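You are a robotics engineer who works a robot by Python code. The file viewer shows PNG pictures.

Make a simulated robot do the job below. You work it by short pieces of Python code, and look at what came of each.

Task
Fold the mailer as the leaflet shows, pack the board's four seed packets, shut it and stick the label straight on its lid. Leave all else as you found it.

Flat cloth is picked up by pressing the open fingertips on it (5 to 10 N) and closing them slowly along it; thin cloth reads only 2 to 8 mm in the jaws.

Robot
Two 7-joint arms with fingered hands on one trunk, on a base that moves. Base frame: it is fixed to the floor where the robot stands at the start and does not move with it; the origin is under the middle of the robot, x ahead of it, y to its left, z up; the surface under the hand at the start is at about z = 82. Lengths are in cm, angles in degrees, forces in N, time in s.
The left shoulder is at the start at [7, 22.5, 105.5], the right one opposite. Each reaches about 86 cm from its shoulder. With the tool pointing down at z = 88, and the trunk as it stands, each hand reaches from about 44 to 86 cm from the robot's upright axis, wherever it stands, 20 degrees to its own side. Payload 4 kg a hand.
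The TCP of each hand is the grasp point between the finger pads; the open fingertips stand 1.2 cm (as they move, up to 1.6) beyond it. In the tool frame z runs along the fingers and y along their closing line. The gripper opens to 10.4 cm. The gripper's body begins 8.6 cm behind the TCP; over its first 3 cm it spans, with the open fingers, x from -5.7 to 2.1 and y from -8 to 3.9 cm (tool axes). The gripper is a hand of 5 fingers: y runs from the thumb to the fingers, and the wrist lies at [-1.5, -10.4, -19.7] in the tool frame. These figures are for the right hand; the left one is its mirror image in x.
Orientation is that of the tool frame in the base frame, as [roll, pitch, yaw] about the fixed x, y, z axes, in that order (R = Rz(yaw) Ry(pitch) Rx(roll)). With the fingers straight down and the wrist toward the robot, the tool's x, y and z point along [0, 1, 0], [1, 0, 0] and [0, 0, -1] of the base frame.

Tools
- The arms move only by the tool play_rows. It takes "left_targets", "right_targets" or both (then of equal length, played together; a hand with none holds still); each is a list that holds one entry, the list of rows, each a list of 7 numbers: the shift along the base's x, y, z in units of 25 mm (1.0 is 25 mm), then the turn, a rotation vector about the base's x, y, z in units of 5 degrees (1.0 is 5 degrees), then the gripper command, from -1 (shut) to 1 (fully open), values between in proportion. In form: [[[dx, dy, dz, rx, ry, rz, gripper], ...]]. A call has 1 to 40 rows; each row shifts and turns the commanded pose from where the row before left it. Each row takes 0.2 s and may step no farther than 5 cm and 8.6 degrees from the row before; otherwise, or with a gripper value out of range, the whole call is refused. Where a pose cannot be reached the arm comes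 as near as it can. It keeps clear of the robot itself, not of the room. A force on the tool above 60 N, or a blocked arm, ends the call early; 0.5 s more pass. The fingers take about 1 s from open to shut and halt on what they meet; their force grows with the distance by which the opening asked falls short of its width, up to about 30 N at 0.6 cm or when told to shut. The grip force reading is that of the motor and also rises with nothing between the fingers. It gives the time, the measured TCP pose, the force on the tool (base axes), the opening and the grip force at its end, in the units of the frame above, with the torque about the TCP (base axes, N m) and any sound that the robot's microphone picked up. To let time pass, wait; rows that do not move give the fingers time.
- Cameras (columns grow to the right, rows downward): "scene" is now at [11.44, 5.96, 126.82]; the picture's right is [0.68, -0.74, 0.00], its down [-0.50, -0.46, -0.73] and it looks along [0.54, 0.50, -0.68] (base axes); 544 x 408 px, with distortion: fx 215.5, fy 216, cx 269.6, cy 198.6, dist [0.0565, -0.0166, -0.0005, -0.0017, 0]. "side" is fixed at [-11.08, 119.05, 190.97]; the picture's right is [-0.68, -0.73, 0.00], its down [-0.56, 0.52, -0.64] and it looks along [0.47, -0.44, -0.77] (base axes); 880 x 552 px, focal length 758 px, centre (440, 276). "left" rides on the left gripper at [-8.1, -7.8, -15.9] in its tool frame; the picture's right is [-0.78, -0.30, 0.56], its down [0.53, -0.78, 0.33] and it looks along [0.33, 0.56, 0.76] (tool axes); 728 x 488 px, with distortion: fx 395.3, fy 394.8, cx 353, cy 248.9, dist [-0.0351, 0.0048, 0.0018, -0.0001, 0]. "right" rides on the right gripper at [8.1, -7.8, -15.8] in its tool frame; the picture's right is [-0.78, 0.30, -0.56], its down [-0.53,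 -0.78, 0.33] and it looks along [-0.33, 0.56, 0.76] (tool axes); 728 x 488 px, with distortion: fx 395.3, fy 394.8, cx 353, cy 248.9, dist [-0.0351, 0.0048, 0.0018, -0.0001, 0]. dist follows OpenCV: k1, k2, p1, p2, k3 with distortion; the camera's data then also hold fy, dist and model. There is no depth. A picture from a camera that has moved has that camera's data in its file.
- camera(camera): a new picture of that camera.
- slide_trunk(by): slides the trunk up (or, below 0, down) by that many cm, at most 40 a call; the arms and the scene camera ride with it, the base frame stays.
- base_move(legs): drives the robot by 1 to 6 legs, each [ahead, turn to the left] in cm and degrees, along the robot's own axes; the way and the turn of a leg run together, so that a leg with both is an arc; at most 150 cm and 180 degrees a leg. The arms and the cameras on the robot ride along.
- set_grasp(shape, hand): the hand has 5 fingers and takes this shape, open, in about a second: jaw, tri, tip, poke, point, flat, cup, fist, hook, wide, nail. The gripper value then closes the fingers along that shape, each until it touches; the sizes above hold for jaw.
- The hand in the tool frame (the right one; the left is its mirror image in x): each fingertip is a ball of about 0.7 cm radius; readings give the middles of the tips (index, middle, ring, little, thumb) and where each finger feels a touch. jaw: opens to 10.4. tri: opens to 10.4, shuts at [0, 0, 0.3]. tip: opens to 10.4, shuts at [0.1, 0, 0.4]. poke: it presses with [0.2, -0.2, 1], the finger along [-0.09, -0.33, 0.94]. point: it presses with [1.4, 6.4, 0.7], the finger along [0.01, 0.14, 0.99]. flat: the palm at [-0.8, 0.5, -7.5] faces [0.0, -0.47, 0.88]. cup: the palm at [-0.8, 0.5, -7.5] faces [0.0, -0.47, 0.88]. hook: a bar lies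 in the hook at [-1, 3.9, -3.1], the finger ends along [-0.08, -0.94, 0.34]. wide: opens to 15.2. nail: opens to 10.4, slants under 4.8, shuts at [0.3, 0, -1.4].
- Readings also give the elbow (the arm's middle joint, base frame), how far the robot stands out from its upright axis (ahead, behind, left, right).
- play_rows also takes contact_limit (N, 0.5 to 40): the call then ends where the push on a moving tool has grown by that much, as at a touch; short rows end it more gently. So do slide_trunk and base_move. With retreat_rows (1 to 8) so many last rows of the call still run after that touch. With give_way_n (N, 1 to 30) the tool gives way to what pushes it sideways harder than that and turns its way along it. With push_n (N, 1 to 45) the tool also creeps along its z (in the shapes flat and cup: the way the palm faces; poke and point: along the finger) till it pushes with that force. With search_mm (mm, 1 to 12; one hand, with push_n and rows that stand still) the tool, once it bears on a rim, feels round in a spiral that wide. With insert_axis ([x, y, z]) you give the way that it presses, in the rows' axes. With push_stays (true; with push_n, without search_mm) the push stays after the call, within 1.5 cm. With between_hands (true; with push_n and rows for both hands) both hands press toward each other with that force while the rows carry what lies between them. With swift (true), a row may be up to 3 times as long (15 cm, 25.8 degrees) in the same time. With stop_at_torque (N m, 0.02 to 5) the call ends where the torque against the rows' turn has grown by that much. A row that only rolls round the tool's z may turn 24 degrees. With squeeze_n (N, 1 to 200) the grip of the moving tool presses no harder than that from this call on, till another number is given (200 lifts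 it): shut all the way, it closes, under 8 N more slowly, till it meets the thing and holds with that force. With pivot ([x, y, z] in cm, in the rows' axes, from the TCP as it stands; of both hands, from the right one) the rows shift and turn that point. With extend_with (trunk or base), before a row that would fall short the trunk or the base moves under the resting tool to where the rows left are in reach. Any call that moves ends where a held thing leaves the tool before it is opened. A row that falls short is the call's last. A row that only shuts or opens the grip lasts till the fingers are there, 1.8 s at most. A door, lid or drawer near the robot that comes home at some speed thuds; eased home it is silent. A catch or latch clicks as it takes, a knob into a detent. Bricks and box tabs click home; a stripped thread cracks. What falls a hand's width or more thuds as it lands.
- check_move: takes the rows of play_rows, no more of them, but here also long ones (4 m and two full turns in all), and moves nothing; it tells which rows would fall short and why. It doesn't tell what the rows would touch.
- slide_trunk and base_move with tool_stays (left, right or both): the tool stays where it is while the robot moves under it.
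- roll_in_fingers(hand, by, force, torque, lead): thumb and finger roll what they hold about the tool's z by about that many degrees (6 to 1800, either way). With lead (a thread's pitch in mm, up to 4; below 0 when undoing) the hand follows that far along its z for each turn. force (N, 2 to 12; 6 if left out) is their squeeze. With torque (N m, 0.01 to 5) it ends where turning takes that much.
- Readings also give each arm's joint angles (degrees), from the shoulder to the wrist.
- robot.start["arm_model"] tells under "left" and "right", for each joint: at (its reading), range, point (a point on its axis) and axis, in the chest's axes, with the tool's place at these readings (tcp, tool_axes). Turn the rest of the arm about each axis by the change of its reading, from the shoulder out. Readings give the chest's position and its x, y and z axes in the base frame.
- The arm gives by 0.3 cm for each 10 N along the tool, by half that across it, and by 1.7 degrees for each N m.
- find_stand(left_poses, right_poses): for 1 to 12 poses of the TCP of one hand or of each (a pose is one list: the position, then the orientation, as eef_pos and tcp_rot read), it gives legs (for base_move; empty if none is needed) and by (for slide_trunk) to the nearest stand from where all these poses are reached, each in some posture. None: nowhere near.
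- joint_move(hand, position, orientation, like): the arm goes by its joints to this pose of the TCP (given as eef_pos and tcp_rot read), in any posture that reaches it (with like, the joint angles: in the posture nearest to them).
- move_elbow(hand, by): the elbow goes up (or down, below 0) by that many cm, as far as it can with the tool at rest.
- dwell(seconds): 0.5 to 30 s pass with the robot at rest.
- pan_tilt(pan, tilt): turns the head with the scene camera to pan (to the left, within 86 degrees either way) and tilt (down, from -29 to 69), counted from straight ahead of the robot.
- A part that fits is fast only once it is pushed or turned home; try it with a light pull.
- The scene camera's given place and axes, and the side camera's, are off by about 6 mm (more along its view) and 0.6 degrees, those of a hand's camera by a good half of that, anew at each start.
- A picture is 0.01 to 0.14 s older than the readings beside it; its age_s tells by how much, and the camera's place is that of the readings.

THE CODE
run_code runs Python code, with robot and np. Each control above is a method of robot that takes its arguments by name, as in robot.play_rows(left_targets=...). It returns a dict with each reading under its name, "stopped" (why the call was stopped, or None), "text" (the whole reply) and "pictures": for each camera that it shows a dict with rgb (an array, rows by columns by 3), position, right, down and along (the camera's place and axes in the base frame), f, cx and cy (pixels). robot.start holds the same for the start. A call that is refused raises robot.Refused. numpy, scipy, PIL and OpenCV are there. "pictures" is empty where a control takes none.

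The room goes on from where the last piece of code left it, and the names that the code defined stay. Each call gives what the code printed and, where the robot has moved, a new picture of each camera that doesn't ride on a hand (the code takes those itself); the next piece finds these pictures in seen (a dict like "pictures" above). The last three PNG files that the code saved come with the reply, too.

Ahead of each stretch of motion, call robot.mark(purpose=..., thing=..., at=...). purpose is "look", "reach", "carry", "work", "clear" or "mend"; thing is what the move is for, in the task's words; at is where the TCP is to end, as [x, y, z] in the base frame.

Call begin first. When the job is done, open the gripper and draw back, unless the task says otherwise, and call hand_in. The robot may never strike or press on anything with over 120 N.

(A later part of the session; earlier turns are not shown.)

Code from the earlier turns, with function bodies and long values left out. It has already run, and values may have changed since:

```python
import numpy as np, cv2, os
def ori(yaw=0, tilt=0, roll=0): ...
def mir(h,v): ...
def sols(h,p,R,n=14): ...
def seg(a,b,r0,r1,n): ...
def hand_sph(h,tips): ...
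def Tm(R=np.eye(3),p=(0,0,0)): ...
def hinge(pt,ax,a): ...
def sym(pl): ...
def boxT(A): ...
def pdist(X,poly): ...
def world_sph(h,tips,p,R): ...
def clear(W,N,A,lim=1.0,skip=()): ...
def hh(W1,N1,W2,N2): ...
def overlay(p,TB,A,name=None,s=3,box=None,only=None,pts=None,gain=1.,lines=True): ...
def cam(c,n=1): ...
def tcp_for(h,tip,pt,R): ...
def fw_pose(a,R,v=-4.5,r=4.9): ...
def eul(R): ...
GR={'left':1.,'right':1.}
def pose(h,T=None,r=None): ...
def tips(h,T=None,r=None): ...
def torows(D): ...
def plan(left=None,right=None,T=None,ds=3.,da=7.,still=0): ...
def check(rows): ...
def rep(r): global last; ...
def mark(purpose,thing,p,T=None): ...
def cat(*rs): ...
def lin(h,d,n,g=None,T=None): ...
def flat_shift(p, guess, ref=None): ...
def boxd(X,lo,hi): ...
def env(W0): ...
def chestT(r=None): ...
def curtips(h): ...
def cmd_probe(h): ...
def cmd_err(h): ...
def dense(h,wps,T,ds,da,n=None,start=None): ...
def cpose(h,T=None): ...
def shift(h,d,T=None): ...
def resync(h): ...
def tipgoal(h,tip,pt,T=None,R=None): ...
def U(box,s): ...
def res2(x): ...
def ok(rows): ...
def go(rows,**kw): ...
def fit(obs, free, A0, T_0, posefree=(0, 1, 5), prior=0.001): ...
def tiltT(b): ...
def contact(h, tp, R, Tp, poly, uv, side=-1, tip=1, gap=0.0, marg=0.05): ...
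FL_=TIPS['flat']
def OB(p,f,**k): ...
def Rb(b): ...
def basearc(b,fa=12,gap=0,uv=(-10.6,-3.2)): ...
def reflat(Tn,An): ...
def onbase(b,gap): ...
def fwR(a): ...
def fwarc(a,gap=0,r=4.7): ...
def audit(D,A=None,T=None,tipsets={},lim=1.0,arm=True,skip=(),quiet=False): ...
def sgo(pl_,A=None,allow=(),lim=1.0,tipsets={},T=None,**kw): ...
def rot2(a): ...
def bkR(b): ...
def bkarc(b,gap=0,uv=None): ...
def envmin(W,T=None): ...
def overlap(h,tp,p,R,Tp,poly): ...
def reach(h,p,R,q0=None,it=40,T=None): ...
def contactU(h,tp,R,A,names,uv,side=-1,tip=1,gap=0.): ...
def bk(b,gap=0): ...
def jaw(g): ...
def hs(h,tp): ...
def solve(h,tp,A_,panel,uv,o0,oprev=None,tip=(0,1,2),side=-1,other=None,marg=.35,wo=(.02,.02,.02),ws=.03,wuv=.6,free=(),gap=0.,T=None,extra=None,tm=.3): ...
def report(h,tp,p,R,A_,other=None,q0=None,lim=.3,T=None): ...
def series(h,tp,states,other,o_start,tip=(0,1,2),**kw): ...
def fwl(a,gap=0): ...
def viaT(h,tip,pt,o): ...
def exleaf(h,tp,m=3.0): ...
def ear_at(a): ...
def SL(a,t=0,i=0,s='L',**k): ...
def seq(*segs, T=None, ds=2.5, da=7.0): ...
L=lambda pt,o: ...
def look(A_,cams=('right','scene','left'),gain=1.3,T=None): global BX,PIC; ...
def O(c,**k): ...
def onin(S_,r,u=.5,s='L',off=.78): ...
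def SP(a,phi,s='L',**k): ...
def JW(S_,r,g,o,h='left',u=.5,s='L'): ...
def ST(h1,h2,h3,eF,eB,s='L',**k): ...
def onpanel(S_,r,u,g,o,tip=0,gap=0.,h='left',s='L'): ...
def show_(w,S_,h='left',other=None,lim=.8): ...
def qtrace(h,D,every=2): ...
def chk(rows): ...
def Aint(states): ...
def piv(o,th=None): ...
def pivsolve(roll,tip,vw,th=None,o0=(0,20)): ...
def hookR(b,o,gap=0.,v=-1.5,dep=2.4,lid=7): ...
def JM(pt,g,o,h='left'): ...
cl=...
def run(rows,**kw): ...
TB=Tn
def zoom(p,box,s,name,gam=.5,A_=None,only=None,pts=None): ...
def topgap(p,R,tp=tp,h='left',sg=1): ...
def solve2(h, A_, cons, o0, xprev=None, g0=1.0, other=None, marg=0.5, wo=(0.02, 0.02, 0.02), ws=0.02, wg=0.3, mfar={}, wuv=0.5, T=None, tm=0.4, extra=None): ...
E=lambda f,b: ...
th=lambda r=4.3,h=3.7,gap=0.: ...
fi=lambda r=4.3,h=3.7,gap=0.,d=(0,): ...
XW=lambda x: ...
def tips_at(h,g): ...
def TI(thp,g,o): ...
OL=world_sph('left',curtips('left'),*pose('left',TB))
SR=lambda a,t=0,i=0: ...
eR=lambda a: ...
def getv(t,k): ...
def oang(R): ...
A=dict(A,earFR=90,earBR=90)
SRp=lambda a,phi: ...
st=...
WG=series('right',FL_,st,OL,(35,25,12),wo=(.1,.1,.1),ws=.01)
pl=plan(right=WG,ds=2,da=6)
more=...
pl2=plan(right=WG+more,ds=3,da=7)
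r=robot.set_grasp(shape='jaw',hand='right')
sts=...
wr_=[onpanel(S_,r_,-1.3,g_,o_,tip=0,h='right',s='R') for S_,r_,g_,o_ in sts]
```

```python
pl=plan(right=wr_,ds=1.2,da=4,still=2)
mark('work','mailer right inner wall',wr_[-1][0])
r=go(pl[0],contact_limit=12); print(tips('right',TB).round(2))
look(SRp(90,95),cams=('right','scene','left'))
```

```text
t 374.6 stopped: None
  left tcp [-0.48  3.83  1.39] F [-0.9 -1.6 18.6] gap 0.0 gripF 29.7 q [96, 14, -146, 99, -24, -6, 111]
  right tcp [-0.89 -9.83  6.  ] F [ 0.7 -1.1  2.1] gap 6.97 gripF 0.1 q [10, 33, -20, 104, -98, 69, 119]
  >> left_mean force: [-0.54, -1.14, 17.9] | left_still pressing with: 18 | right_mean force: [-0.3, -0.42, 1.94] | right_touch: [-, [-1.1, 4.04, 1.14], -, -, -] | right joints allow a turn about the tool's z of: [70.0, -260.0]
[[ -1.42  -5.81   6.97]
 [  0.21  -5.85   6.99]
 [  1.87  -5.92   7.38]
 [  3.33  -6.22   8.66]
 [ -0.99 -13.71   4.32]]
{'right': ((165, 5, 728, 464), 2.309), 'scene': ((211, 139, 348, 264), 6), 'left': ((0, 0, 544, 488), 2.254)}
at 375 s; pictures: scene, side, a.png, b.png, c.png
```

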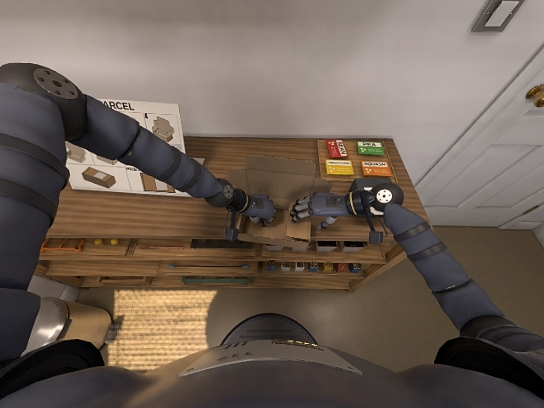

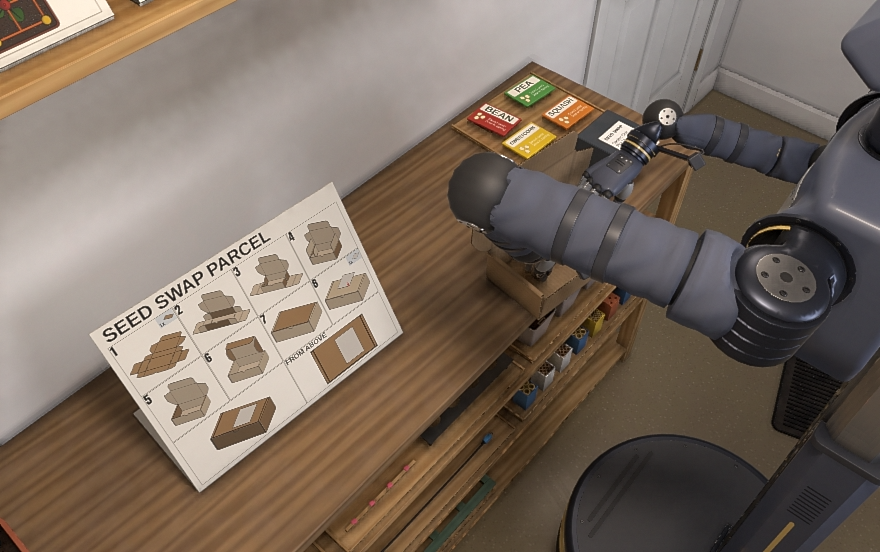

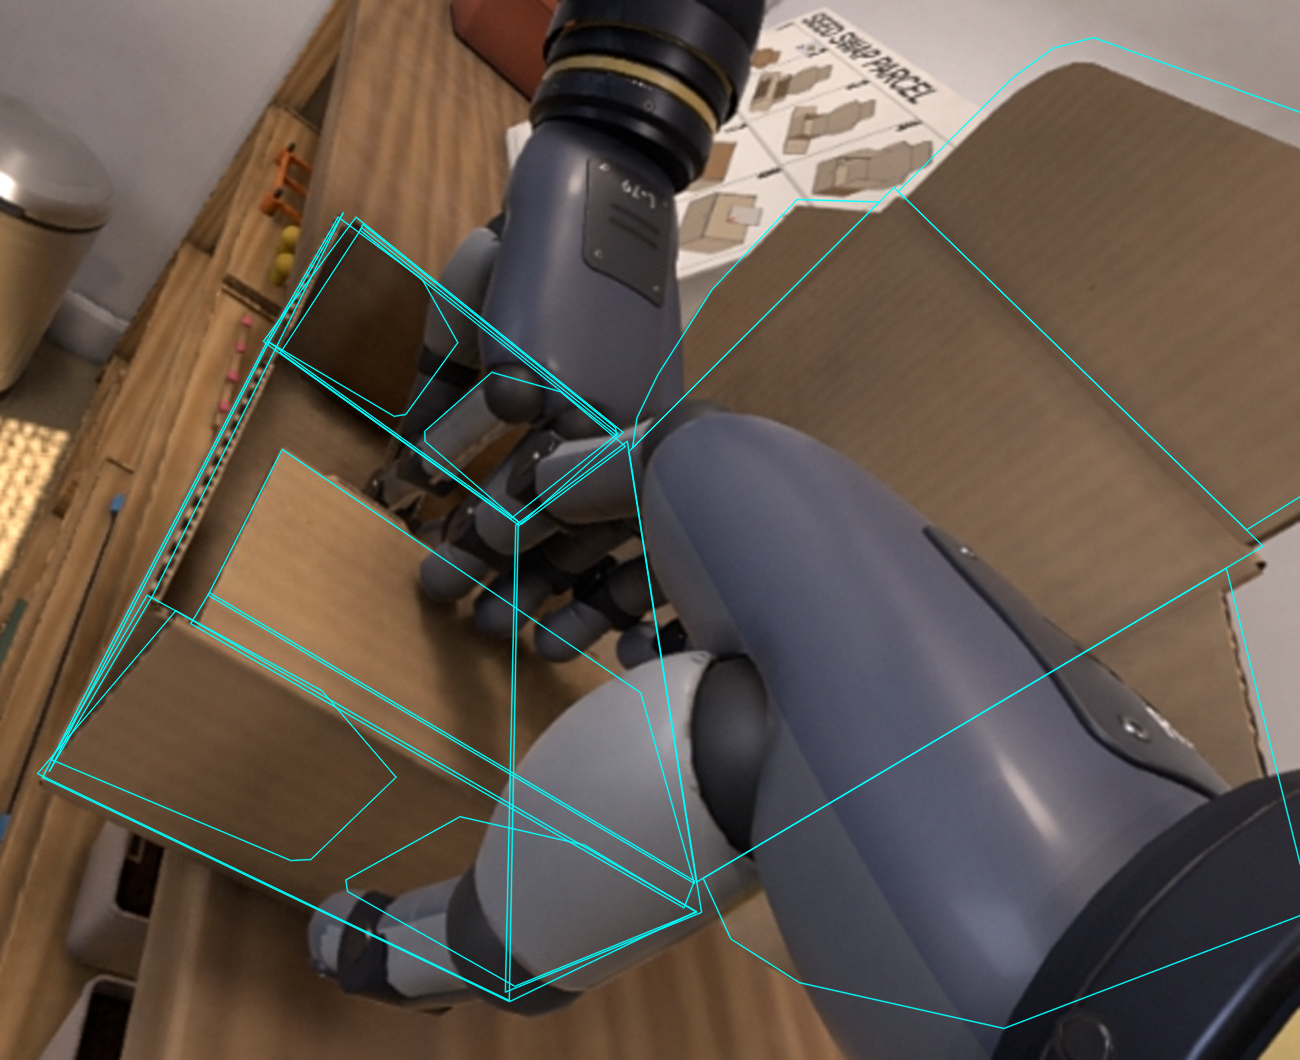

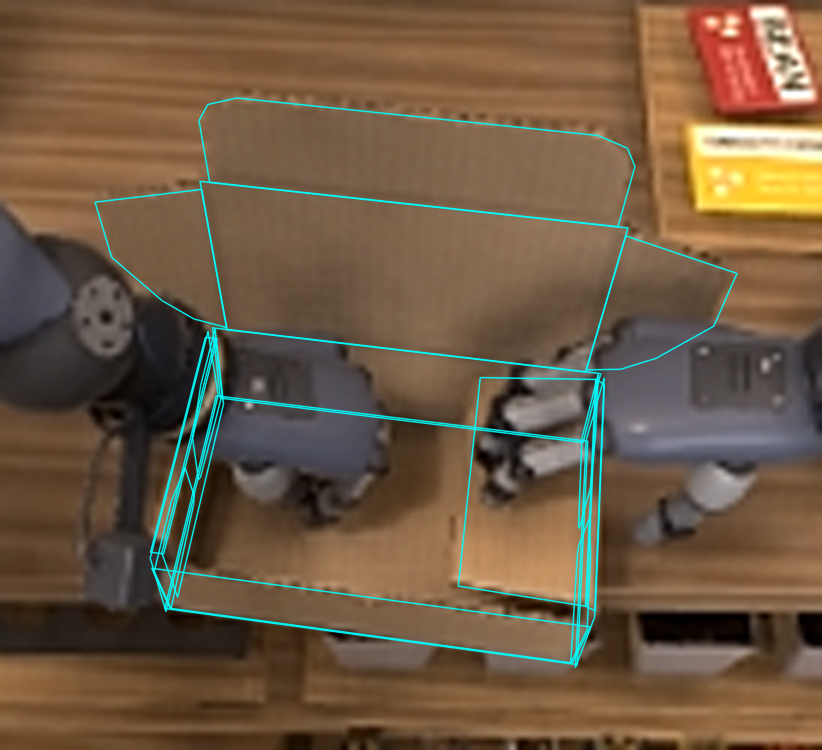

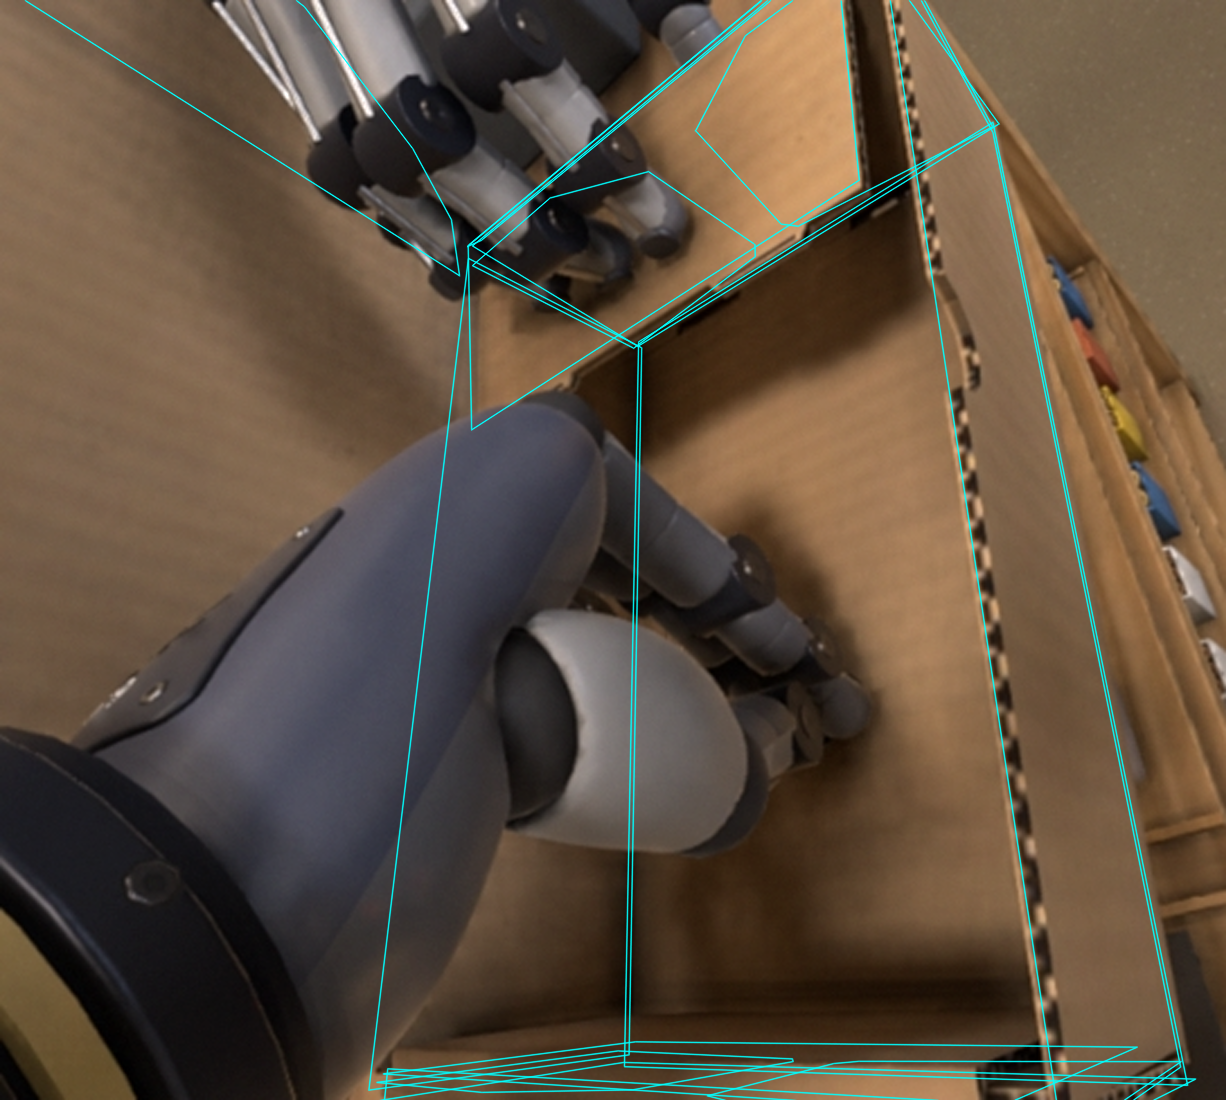

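```python
clR=[JM((.3,-5.9,4.9),-.12,(90,4,0),'right'),JM((.3,-6.9,3.5),-.36,(90,-8,0),'right'),JM((.3,-8.1,2.7),-.62,(90,-12,0),'right'),((-.8,-10.4,2.9),ori(90,-8,0),-.9)]
for w,ph in zip(clR,(118,140,160,180)): show_(w,SRp(90,ph),'right',OL,.6)
pl=seq(dict(right=[clR[0]],n=5),dict(right=[clR[1]],n=4),dict(right=[clR[2]],n=4),dict(right=[clR[3]],n=4),dict(right=[clR[3]],n=3))
mark('work','mailer right inner wall',clR[-1][0])
r=go(pl[0],contact_limit=26); print(tips('right',TB).round(2))
look(SRp(90,180),cams=('right','scene','left'))
```

```text
ix [-1.4 -5.9  4.9] mid [ 0.3 -5.9  4.9] th [ -0.8 -11.9   4.6]   tcp [-0.8 -8.9  5.1] {'sideR': (0.35, 'thumb'), 'innerR': (-0.25, 'middle')} {} hh 2.9 [25, 39, -42, 106, -107, 66, 137] 
ix [-1.4 -6.9  3.5] mid [ 0.3 -6.9  3.5] th [ -0.8 -11.6   4.3]   tcp [-0.8 -9.2  4.2] {'earFR': (0.33, 'thumb'), 'sideR': (0.05, 'thumb'), 'innerR': (-0.18, 'middle')} {} hh 2.6 [30, 36, -48, 106, -117, 75, 146] 
ix [-1.4 -8.1  2.7] mid [ 0.3 -8.1  2.7] th [ -0.8 -11.5   3.5]   tcp [-0.8 -9.7  3.4] {'earFR': (0.15, 'thumb'), 'sideR': (-0.13, 'thumb'), 'innerR': (-0.13, 'index')} {} hh 3.1 [32, 35, -50, 105, -120, 77, 148] 
ix [-1.4 -9.5  2.4] mid [ 0.3 -9.5  2.4] th [ -0.8 -11.5   2.8]Traceback (most recent call last):
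  File "code149", line 2, in <module>
    for w,ph in zip(clR,(118,140,160,180)): show_(w,SRp(90,ph),'right',OL,.6)
                                            ~~~~~^^^^^^^^^^^^^^^^^^^^^^^^^^^^
  File "code96", line 9, in show_
    tp=mir(h,jaw(w[2]))@w[1].T+w[0]; print('ix',tp[0].round(1),'mid',tp[1].round(1),'th',tp[4].round(1),end=''); return report(h,jaw(w[2]),w[0],w[1],S_,other,lim=lim)
                                                                                                                        ~~~~~~^^^^^^^^^^^^^^^^^^^^^^^^^^^^^^^^^^^^^^^^
  File "code54", line 36, in report
    print('   tcp',p.round(1),{k:v for k,v in clear(W,N,A_,lim).items()},{k:round(v,1) for k,v in envmin(W,T).items() if v<1.5},'hh',None if other is None else hh(W,N,*other)[0],q.round().astype(int).tolist(),'E%.1f'%e if e>.1 else '')
                   ^^^^^^^
AttributeError: 'tuple' object has no attribute 'round'. Did you mean: 'count'?
at 375 s; pictures: none, as the robot has not moved
```

```python
clR[3]=(np.array(clR[3][0]),)+clR[3][1:]
pl=seq(dict(right=[clR[0]],n=5),dict(right=[clR[1]],n=4),dict(right=[clR[2]],n=4),dict(right=[clR[3]],n=4),dict(right=[clR[3]],n=3))
mark('work','mailer right inner wall',clR[-1][0])
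r=go(pl[0],contact_limit=26); print(tips('right',TB).round(2))
look(SRp(90,180),cams=('right','scene','left'))
```

```text
t 379.1 stopped: None
  left tcp [-0.48  3.81  1.38] F [ 0.7 -0.6 18. ] gap 0.0 gripF 30.1 q [96, 14, -146, 99, -24, -6, 111]
  right tcp [ -0.9  -10.65   3.03] F [-0.4 -5.7  6.3] gap 1.8 gripF 24.2 q [22, 31, -37, 105, -123, 82, 139]
  >> left_mean force: [0.12, -1.24, 17.51] | left_still pressing with: 18 | right_mean force: [-0.55, -1.22, 6.71] | right_touch: [[0.69, 0.68, 0.34], [-1.1, 0.66, 0.17], -, -, [0.06, -0.29, -0.14]] | right joints allow a turn about the tool's z of: [40.0, -340.0]
[[ -1.49  -9.63   2.69]
 [  0.29  -9.5    2.75]
 [  1.76  -9.2    2.97]
 [  3.38  -8.97   4.  ]
 [ -1.02 -11.51   3.1 ]]
{'right': ((211, 0, 728, 488), 2.254), 'scene': ((211, 139, 348, 264), 6), 'left': ((0, 0, 544, 488), 2.254)}
at 379 s; pictures: scene, side, a.png, b.png, c.png
```

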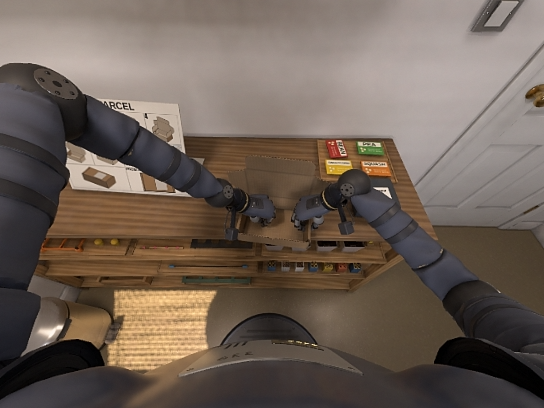

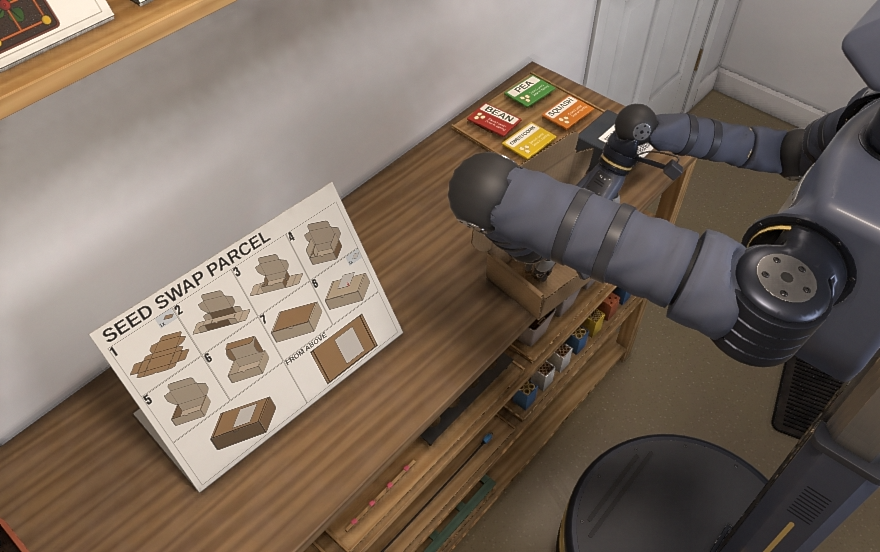

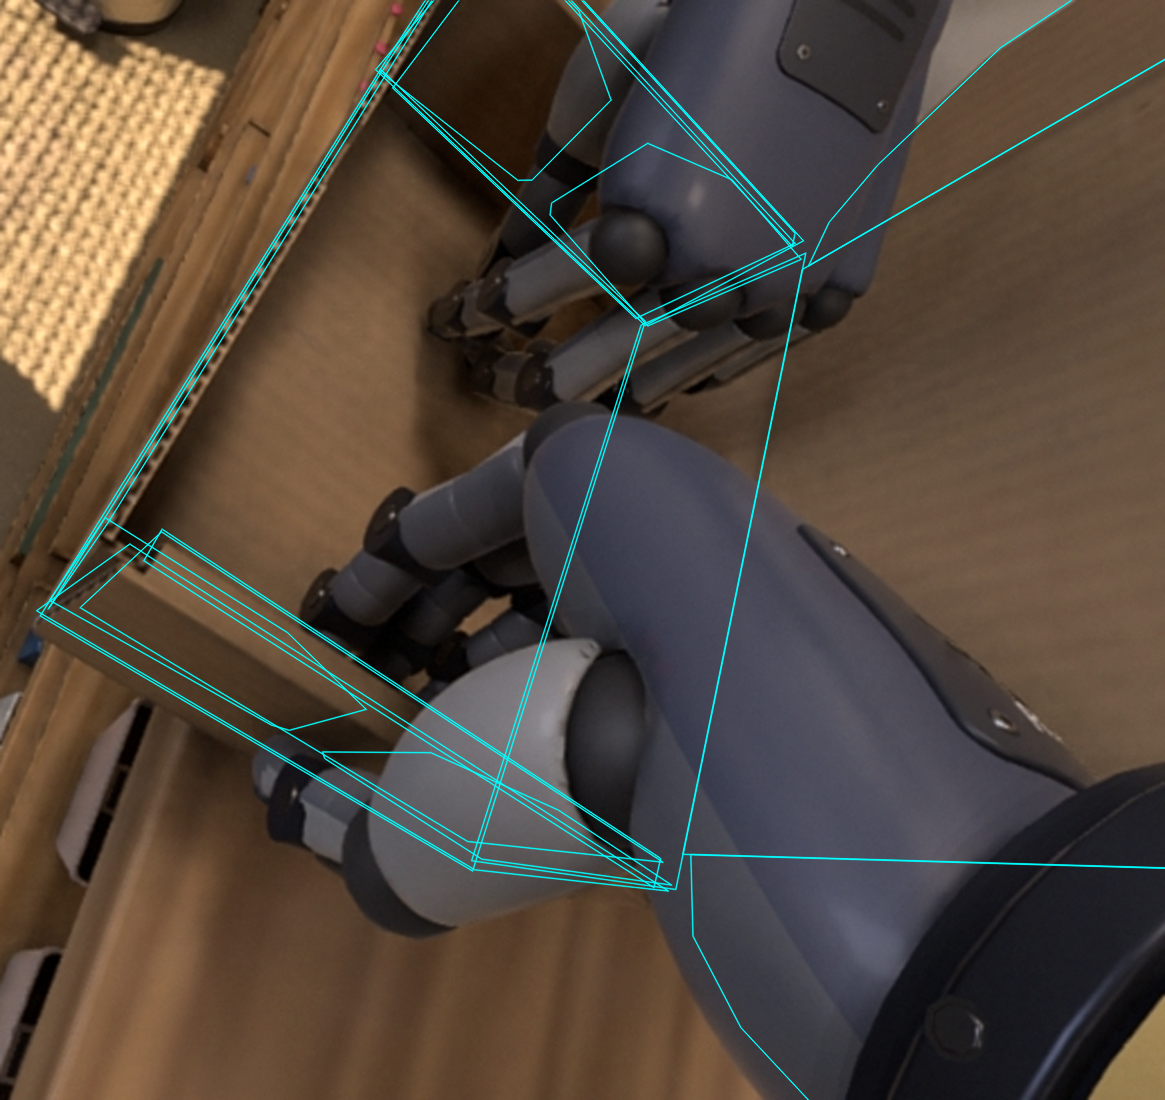

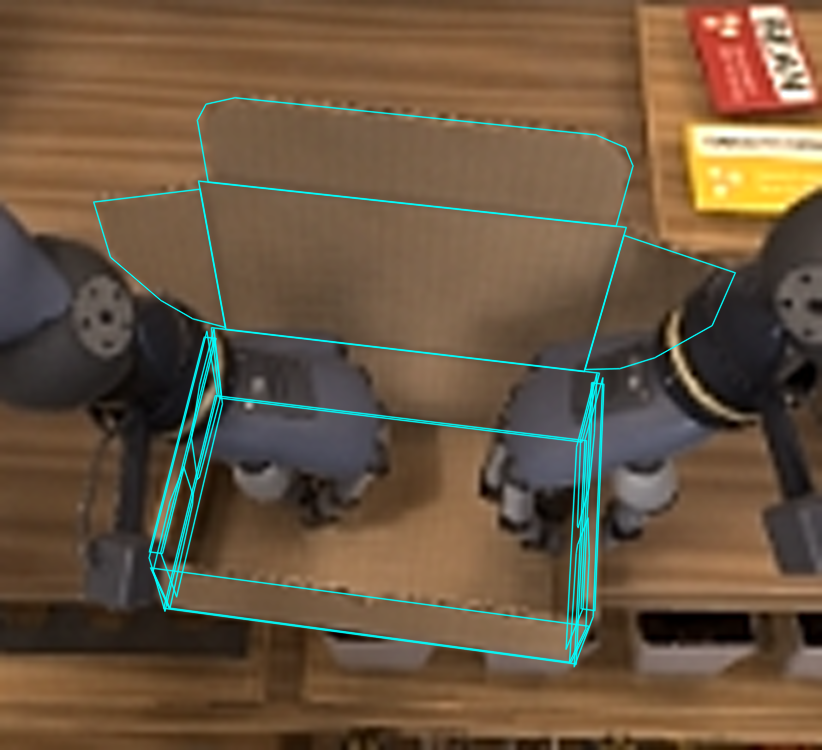

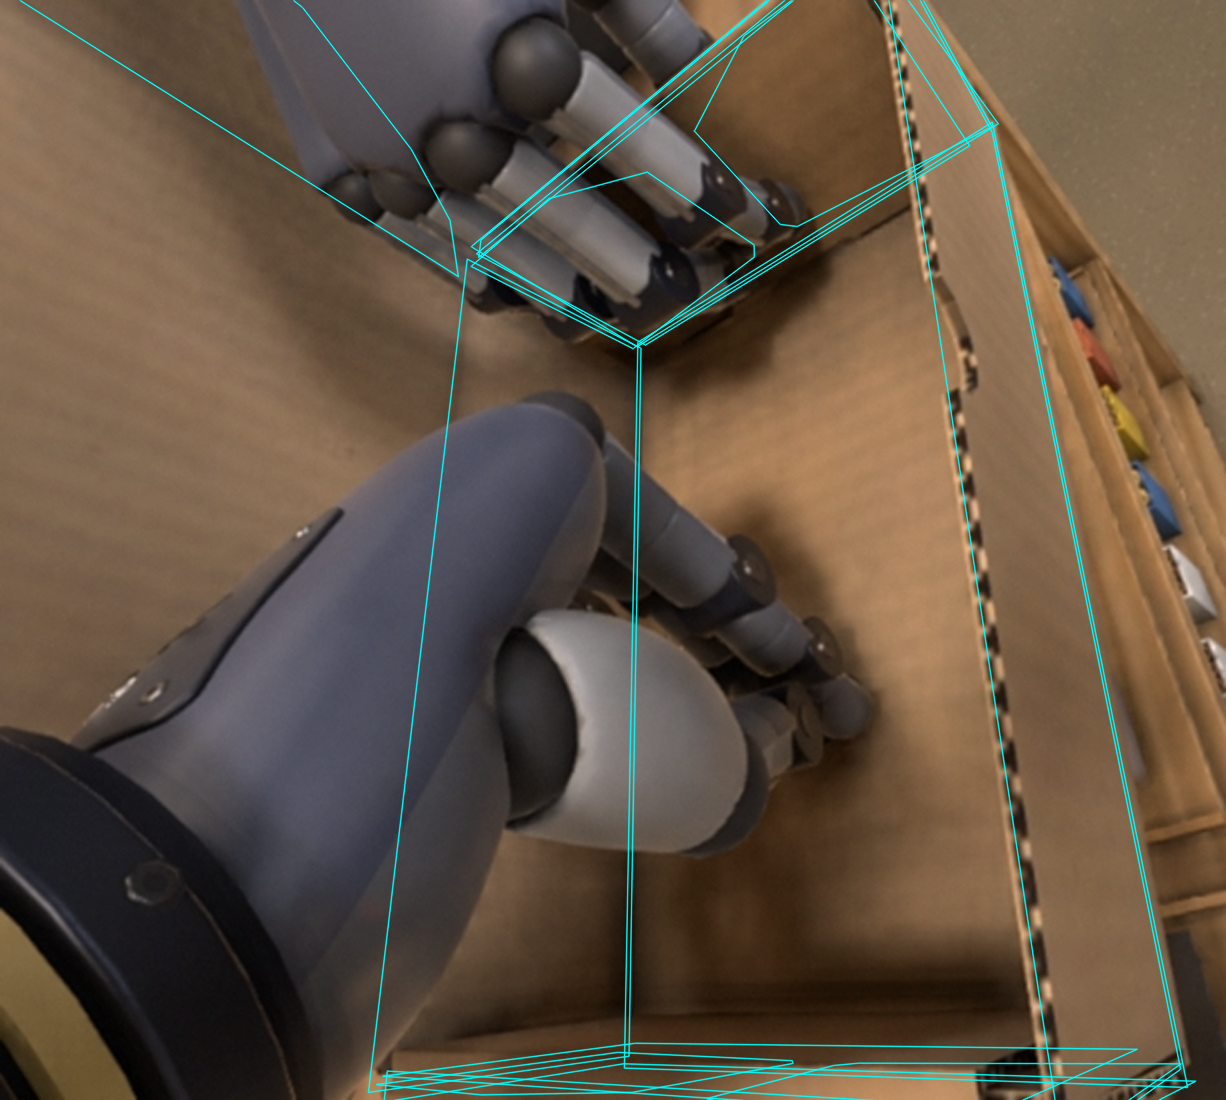

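```python
pr=cam('left',8); zoom(pr,(270,60,430,175),8,'a.png',.45)
```

```text
at 379 s; pictures: a.png
```

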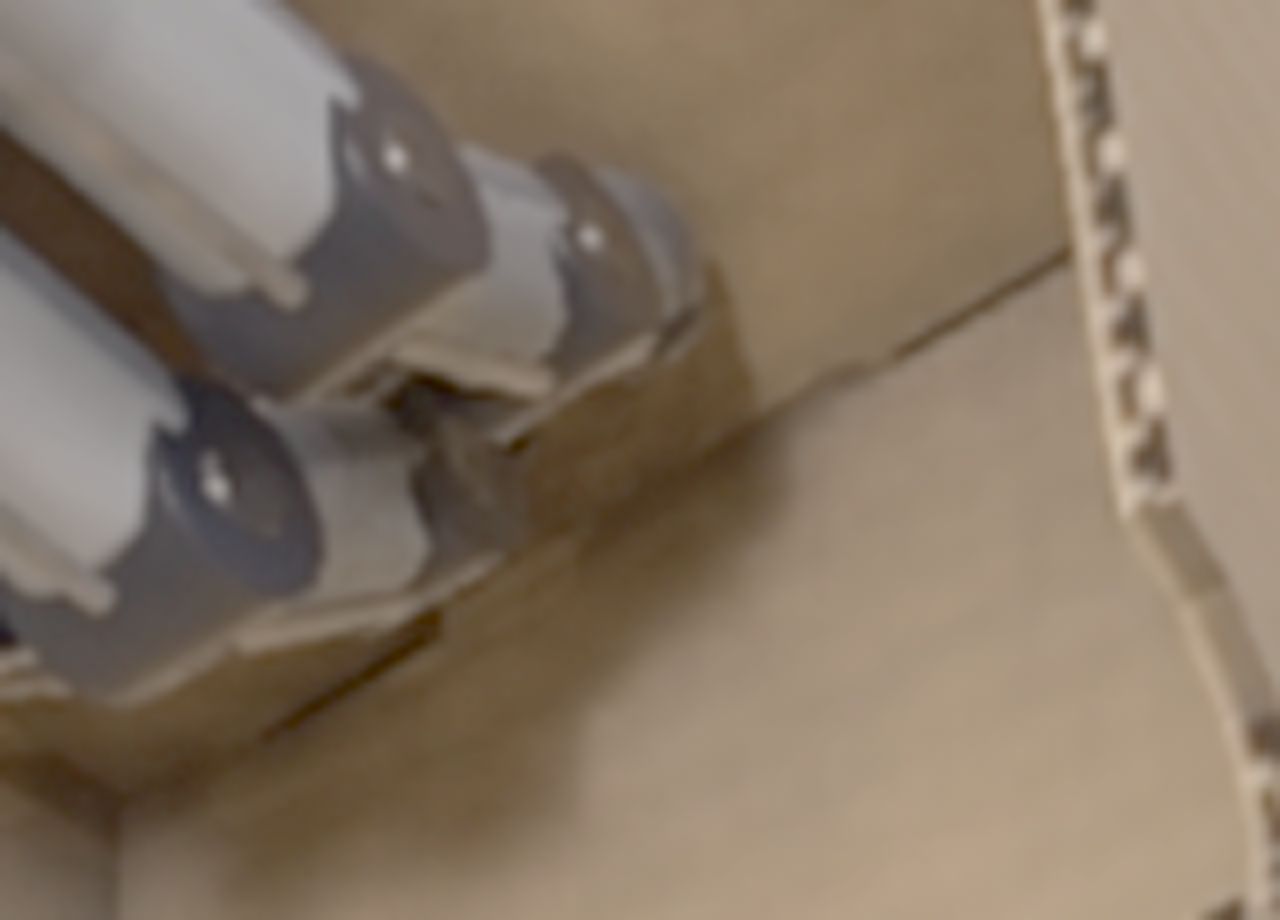

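```python
mark('work','mailer right inner wall',(-.8,-10.3,1.9))
pl=seq(dict(right=[((-.8,-10.4,1.8),ori(90,-4,0),-.9)],n=5),dict(right=[((-.8,-10.2,1.9),ori(90,-3,0),-.66)],n=2),dict(right=[((-.8,-10.2,1.9),ori(90,-3,0),-.66)],n=2))
r=go(pl[0]); print(tips('right',TB).round(2))
pr=cam('left',8); zoom(pr,(270,60,430,175),8,'a.png',.45); overlay(pr,TB,SRp(90,180),'b.png',gain=1.3,box=(150,0,480,220),s=4)
```

```text
t 381.4 stopped: None
  left tcp [-0.47  3.82  1.38] F [-0.4 -1.8 18.2] gap 0.0 gripF 30.4 q [96, 14, -146, 99, -24, -6, 111]
  right tcp [ -0.88 -10.26   1.98] F [ 0.1 -2.3 -0.4] gap 1.91 gripF 0.1 q [19, 31, -35, 104, -119, 77, 135]
  >> left_mean force: [-1.17, -1.21, 18.05] | left_still pressing with: 18 | right_mean force: [-0.48, -2.24, 0.44] | right_touch: [-, -, -, -, [-0.01, -0.77, 0.18]] | right joints allow a turn about the tool's z of: [50.0, -350.0]
[[ -1.48  -9.21   1.73]
 [  0.14  -9.06   1.69]
 [  1.73  -8.94   2.  ]
 [  3.45  -8.76   3.07]
 [ -0.89 -11.64   1.96]]
at 381 s; pictures: scene, side, a.png, b.png
```

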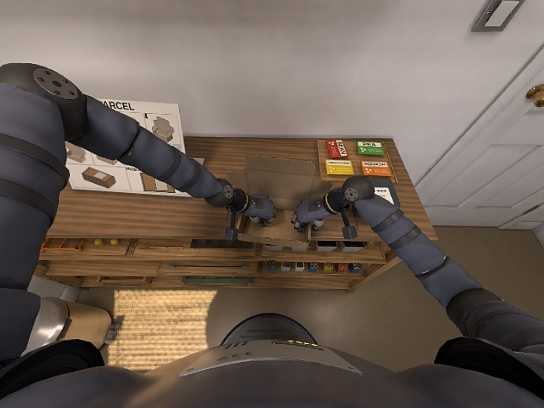

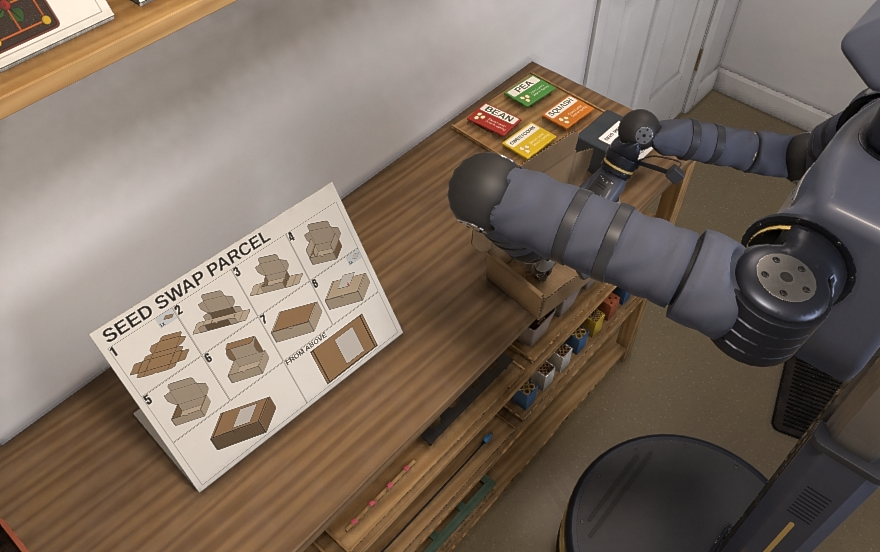

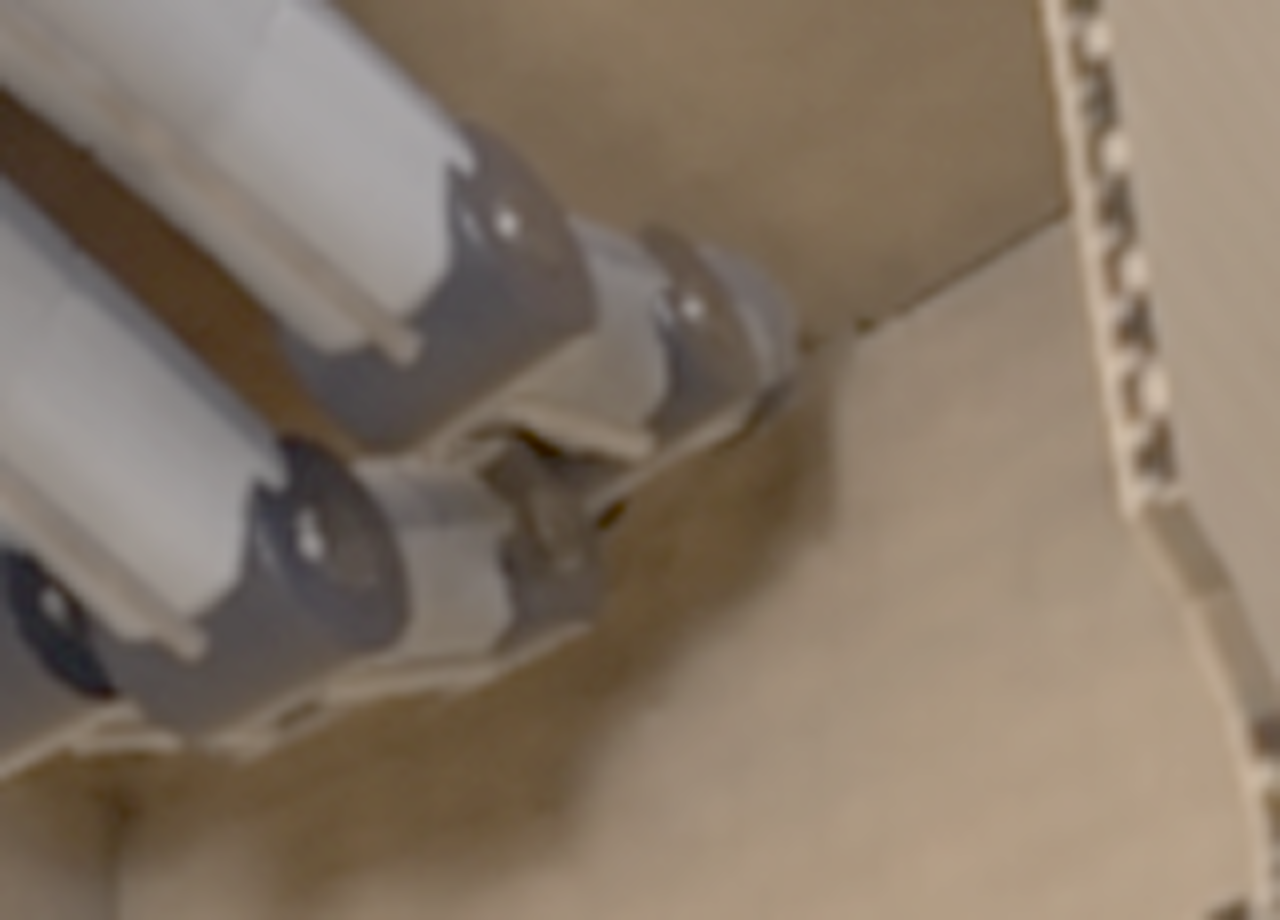

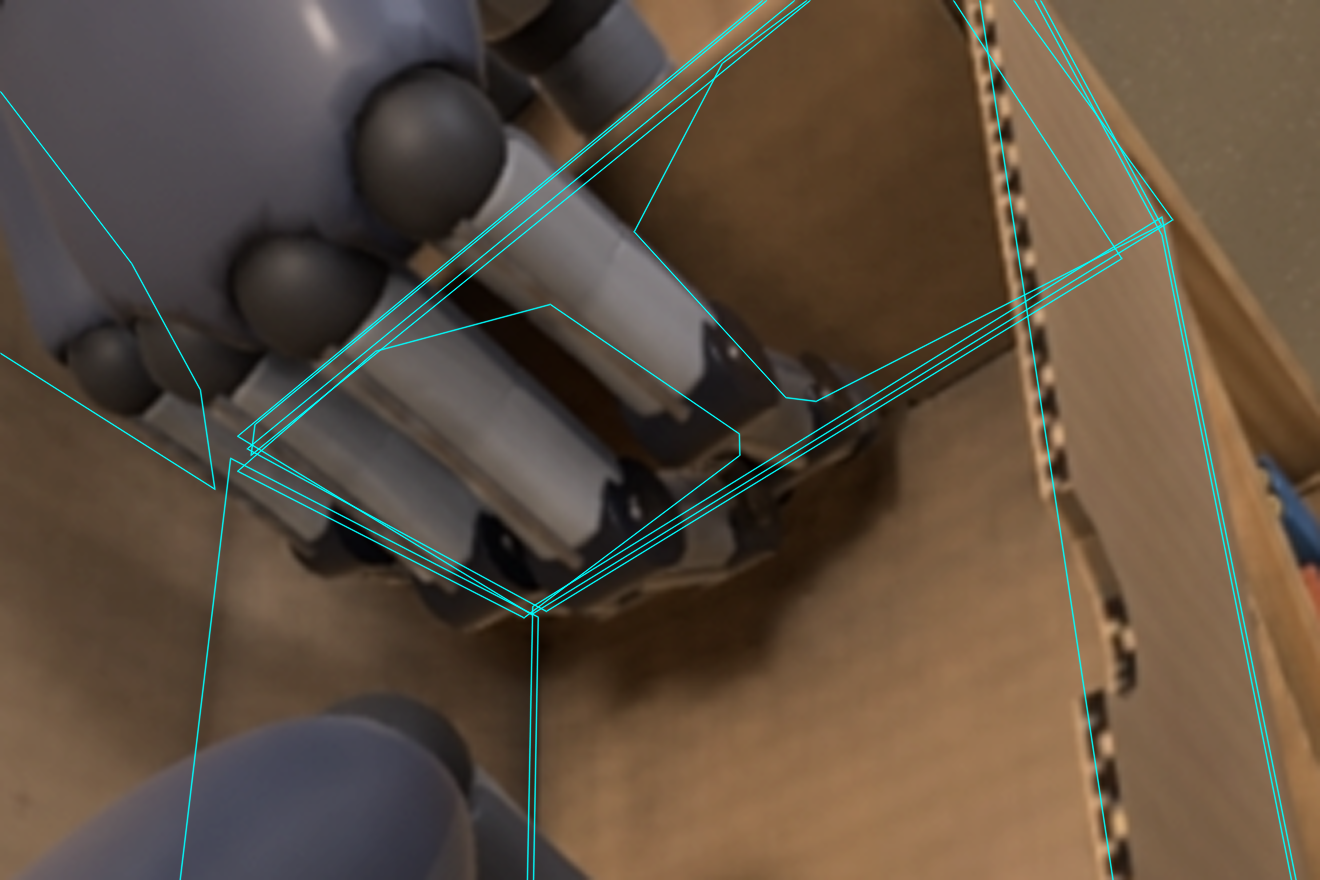

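```python
mark('reach','mailer right wall top',(-.7,-10.7,7.9))
pl=seq(dict(right=[((-.8,-10.45,2.6),ori(90,-2,0),-.6)],n=1),dict(right=[((-.8,-10.5,8.1),ori(90,0,-2),-.6)],n=3),dict(right=[((-.7,-10.7,8.05),ori(90,0,-2),-1)],n=2),dict(right=[((-.7,-10.7,8.0),ori(90,0,-2),-1)],n=2))
r=go(pl[0]); print(tips('right',TB).round(2))
pr=cam('left',8); zoom(pr,(270,60,430,175),8,'a.png',.45); overlay(pr,TB,SRp(90,180),'b.png',gain=1.3,box=(150,0,480,220),s=4)
```

```text
t 383.5 stopped: None
  left tcp [-0.47  3.82  1.38] F [-0.3 -1.2 19.2] gap 0.0 gripF 30.1 q [96, 14, -146, 99, -24, -6, 111]
  right tcp [ -0.76 -10.69   8.08] F [ 0.  -0.3  0.1] gap 0.48 gripF 0.1 q [21, 34, -30, 112, -115, 80, 139]
  >> left_still pressing with: 18 | right joints allow a turn about the tool's z of: [50.0, -340.0]
[[ -1.43 -10.37   7.75]
 [  0.34 -10.33   7.79]
 [  1.96 -10.29   8.11]
 [  3.44 -10.24   9.46]
 [ -0.71 -12.     7.91]]
at 384 s; pictures: scene, side, a.png, b.png
```

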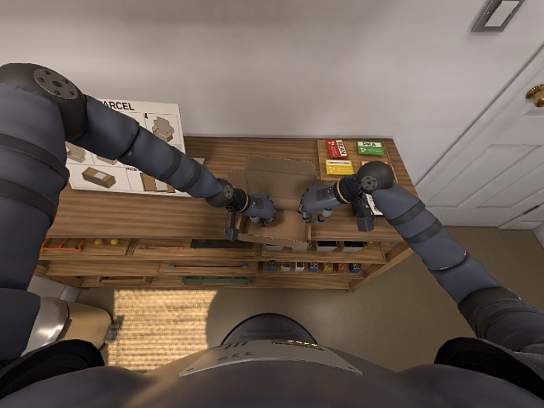

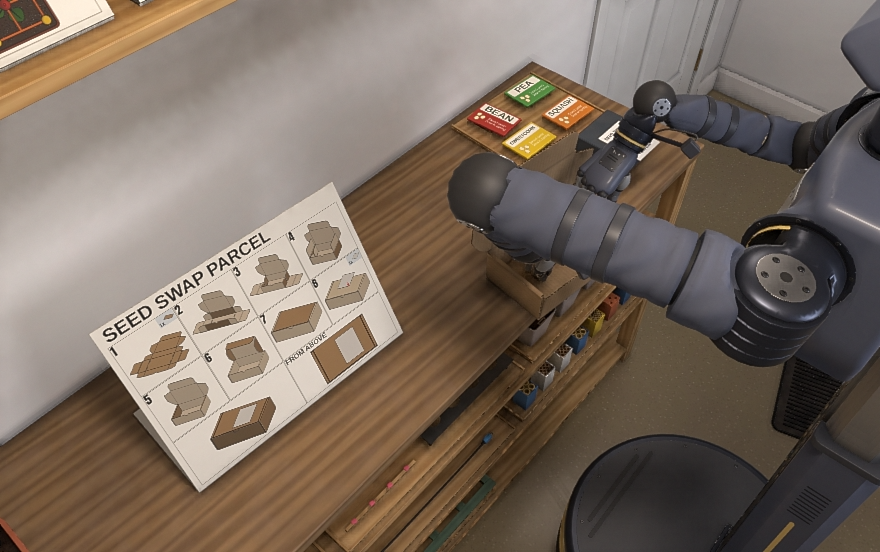

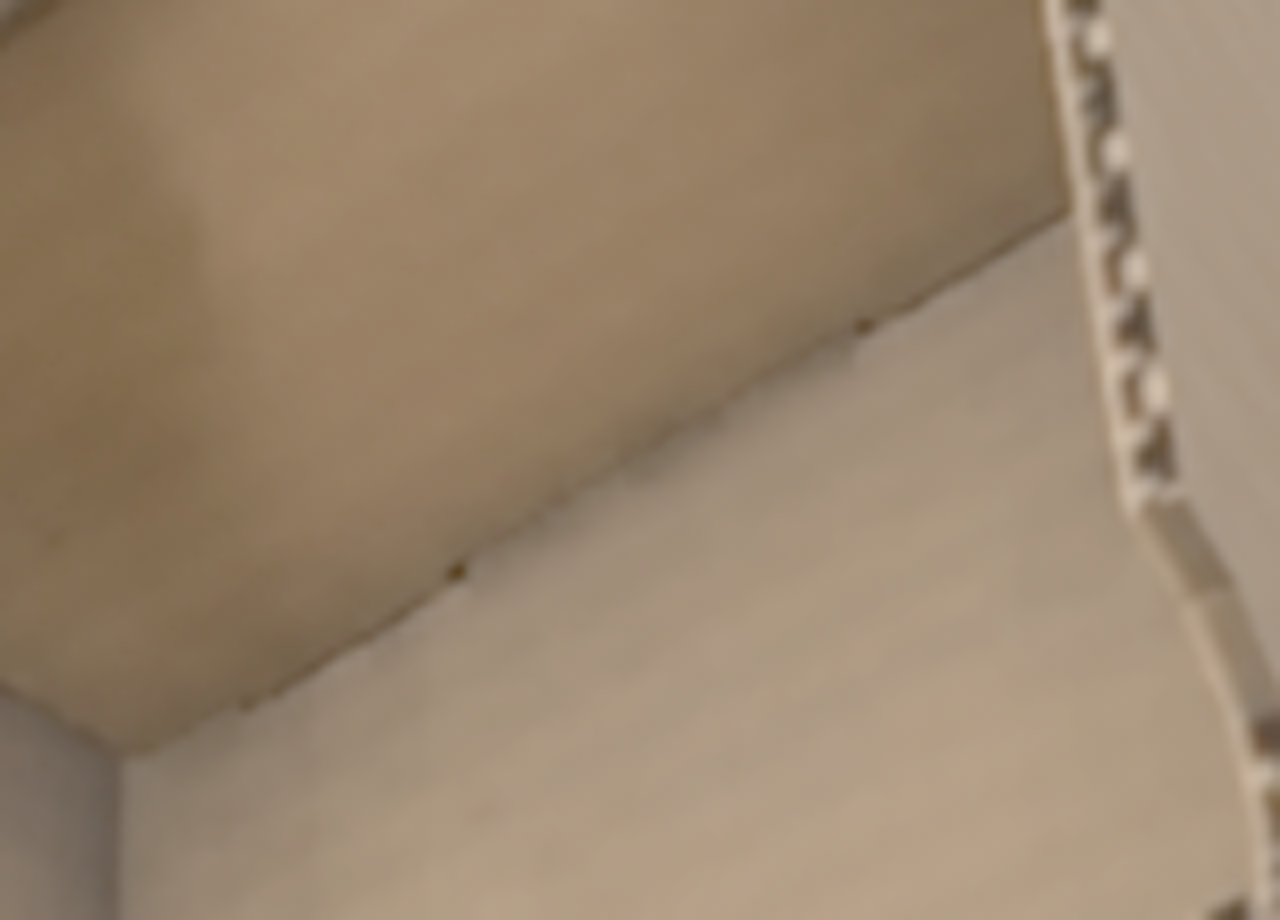

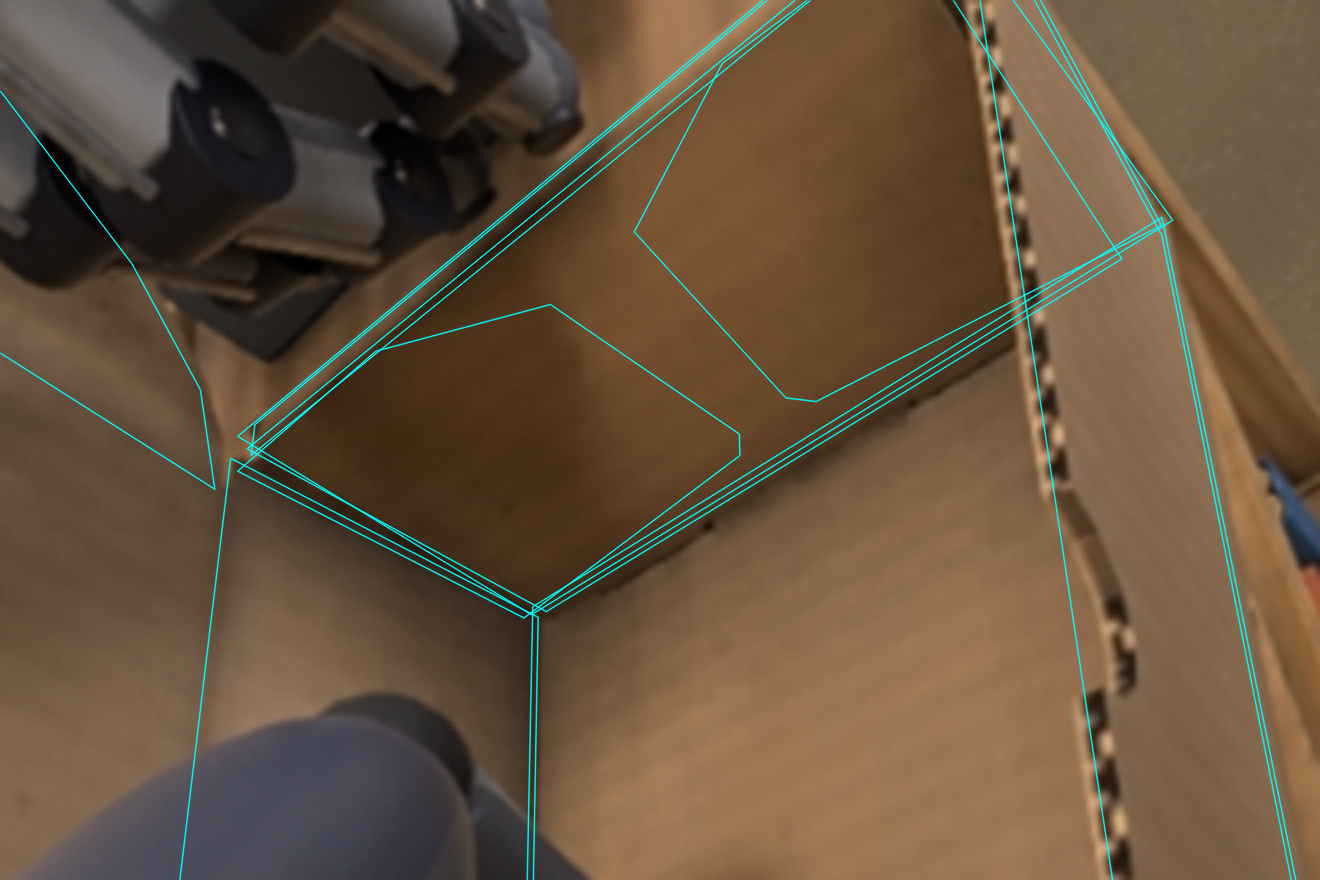

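```python
mark('work','mailer right wall top',(-.7,-10.6,7.5))
r=run(cat(lin('right',(0,.1,-.35),2),lin('right',(0,0,0),7)),push_n=22)
print(tips('right',TB).round(2))
pr=cam('left',8); zoom(pr,(270,60,430,175),8,'a.png',.45)
```

```text
t 385.5 stopped: None
  left tcp [-0.49  3.86  1.39] F [ 0.5 -1.8 17.2] gap 0.0 gripF 29.9 q [96, 14, -146, 99, -24, -6, 111]
  right tcp [ -0.73 -10.27   7.41] F [ 0.1  1.7 21.4] gap 0.02 gripF 5.1 q [20, 34, -31, 111, -116, 79, 138]
  >> left_mean force: [1.03, -2.4, 17.4] | left_still pressing with: 18 | right_mean force: [-0.19, 1.94, 20.79] | right_touch: [-, -, -, -, [-0.02, -0.5, 0.71]] | right joints allow a turn about the tool's z of: [50.0, -340.0] | heard: click, click
[[ -1.41 -10.06   6.97]
 [  0.42 -10.28   7.26]
 [  1.98 -10.31   7.39]
 [  3.47 -10.2    8.78]
 [ -0.63 -10.7    7.26]]
at 386 s; pictures: scene, side, a.png
```

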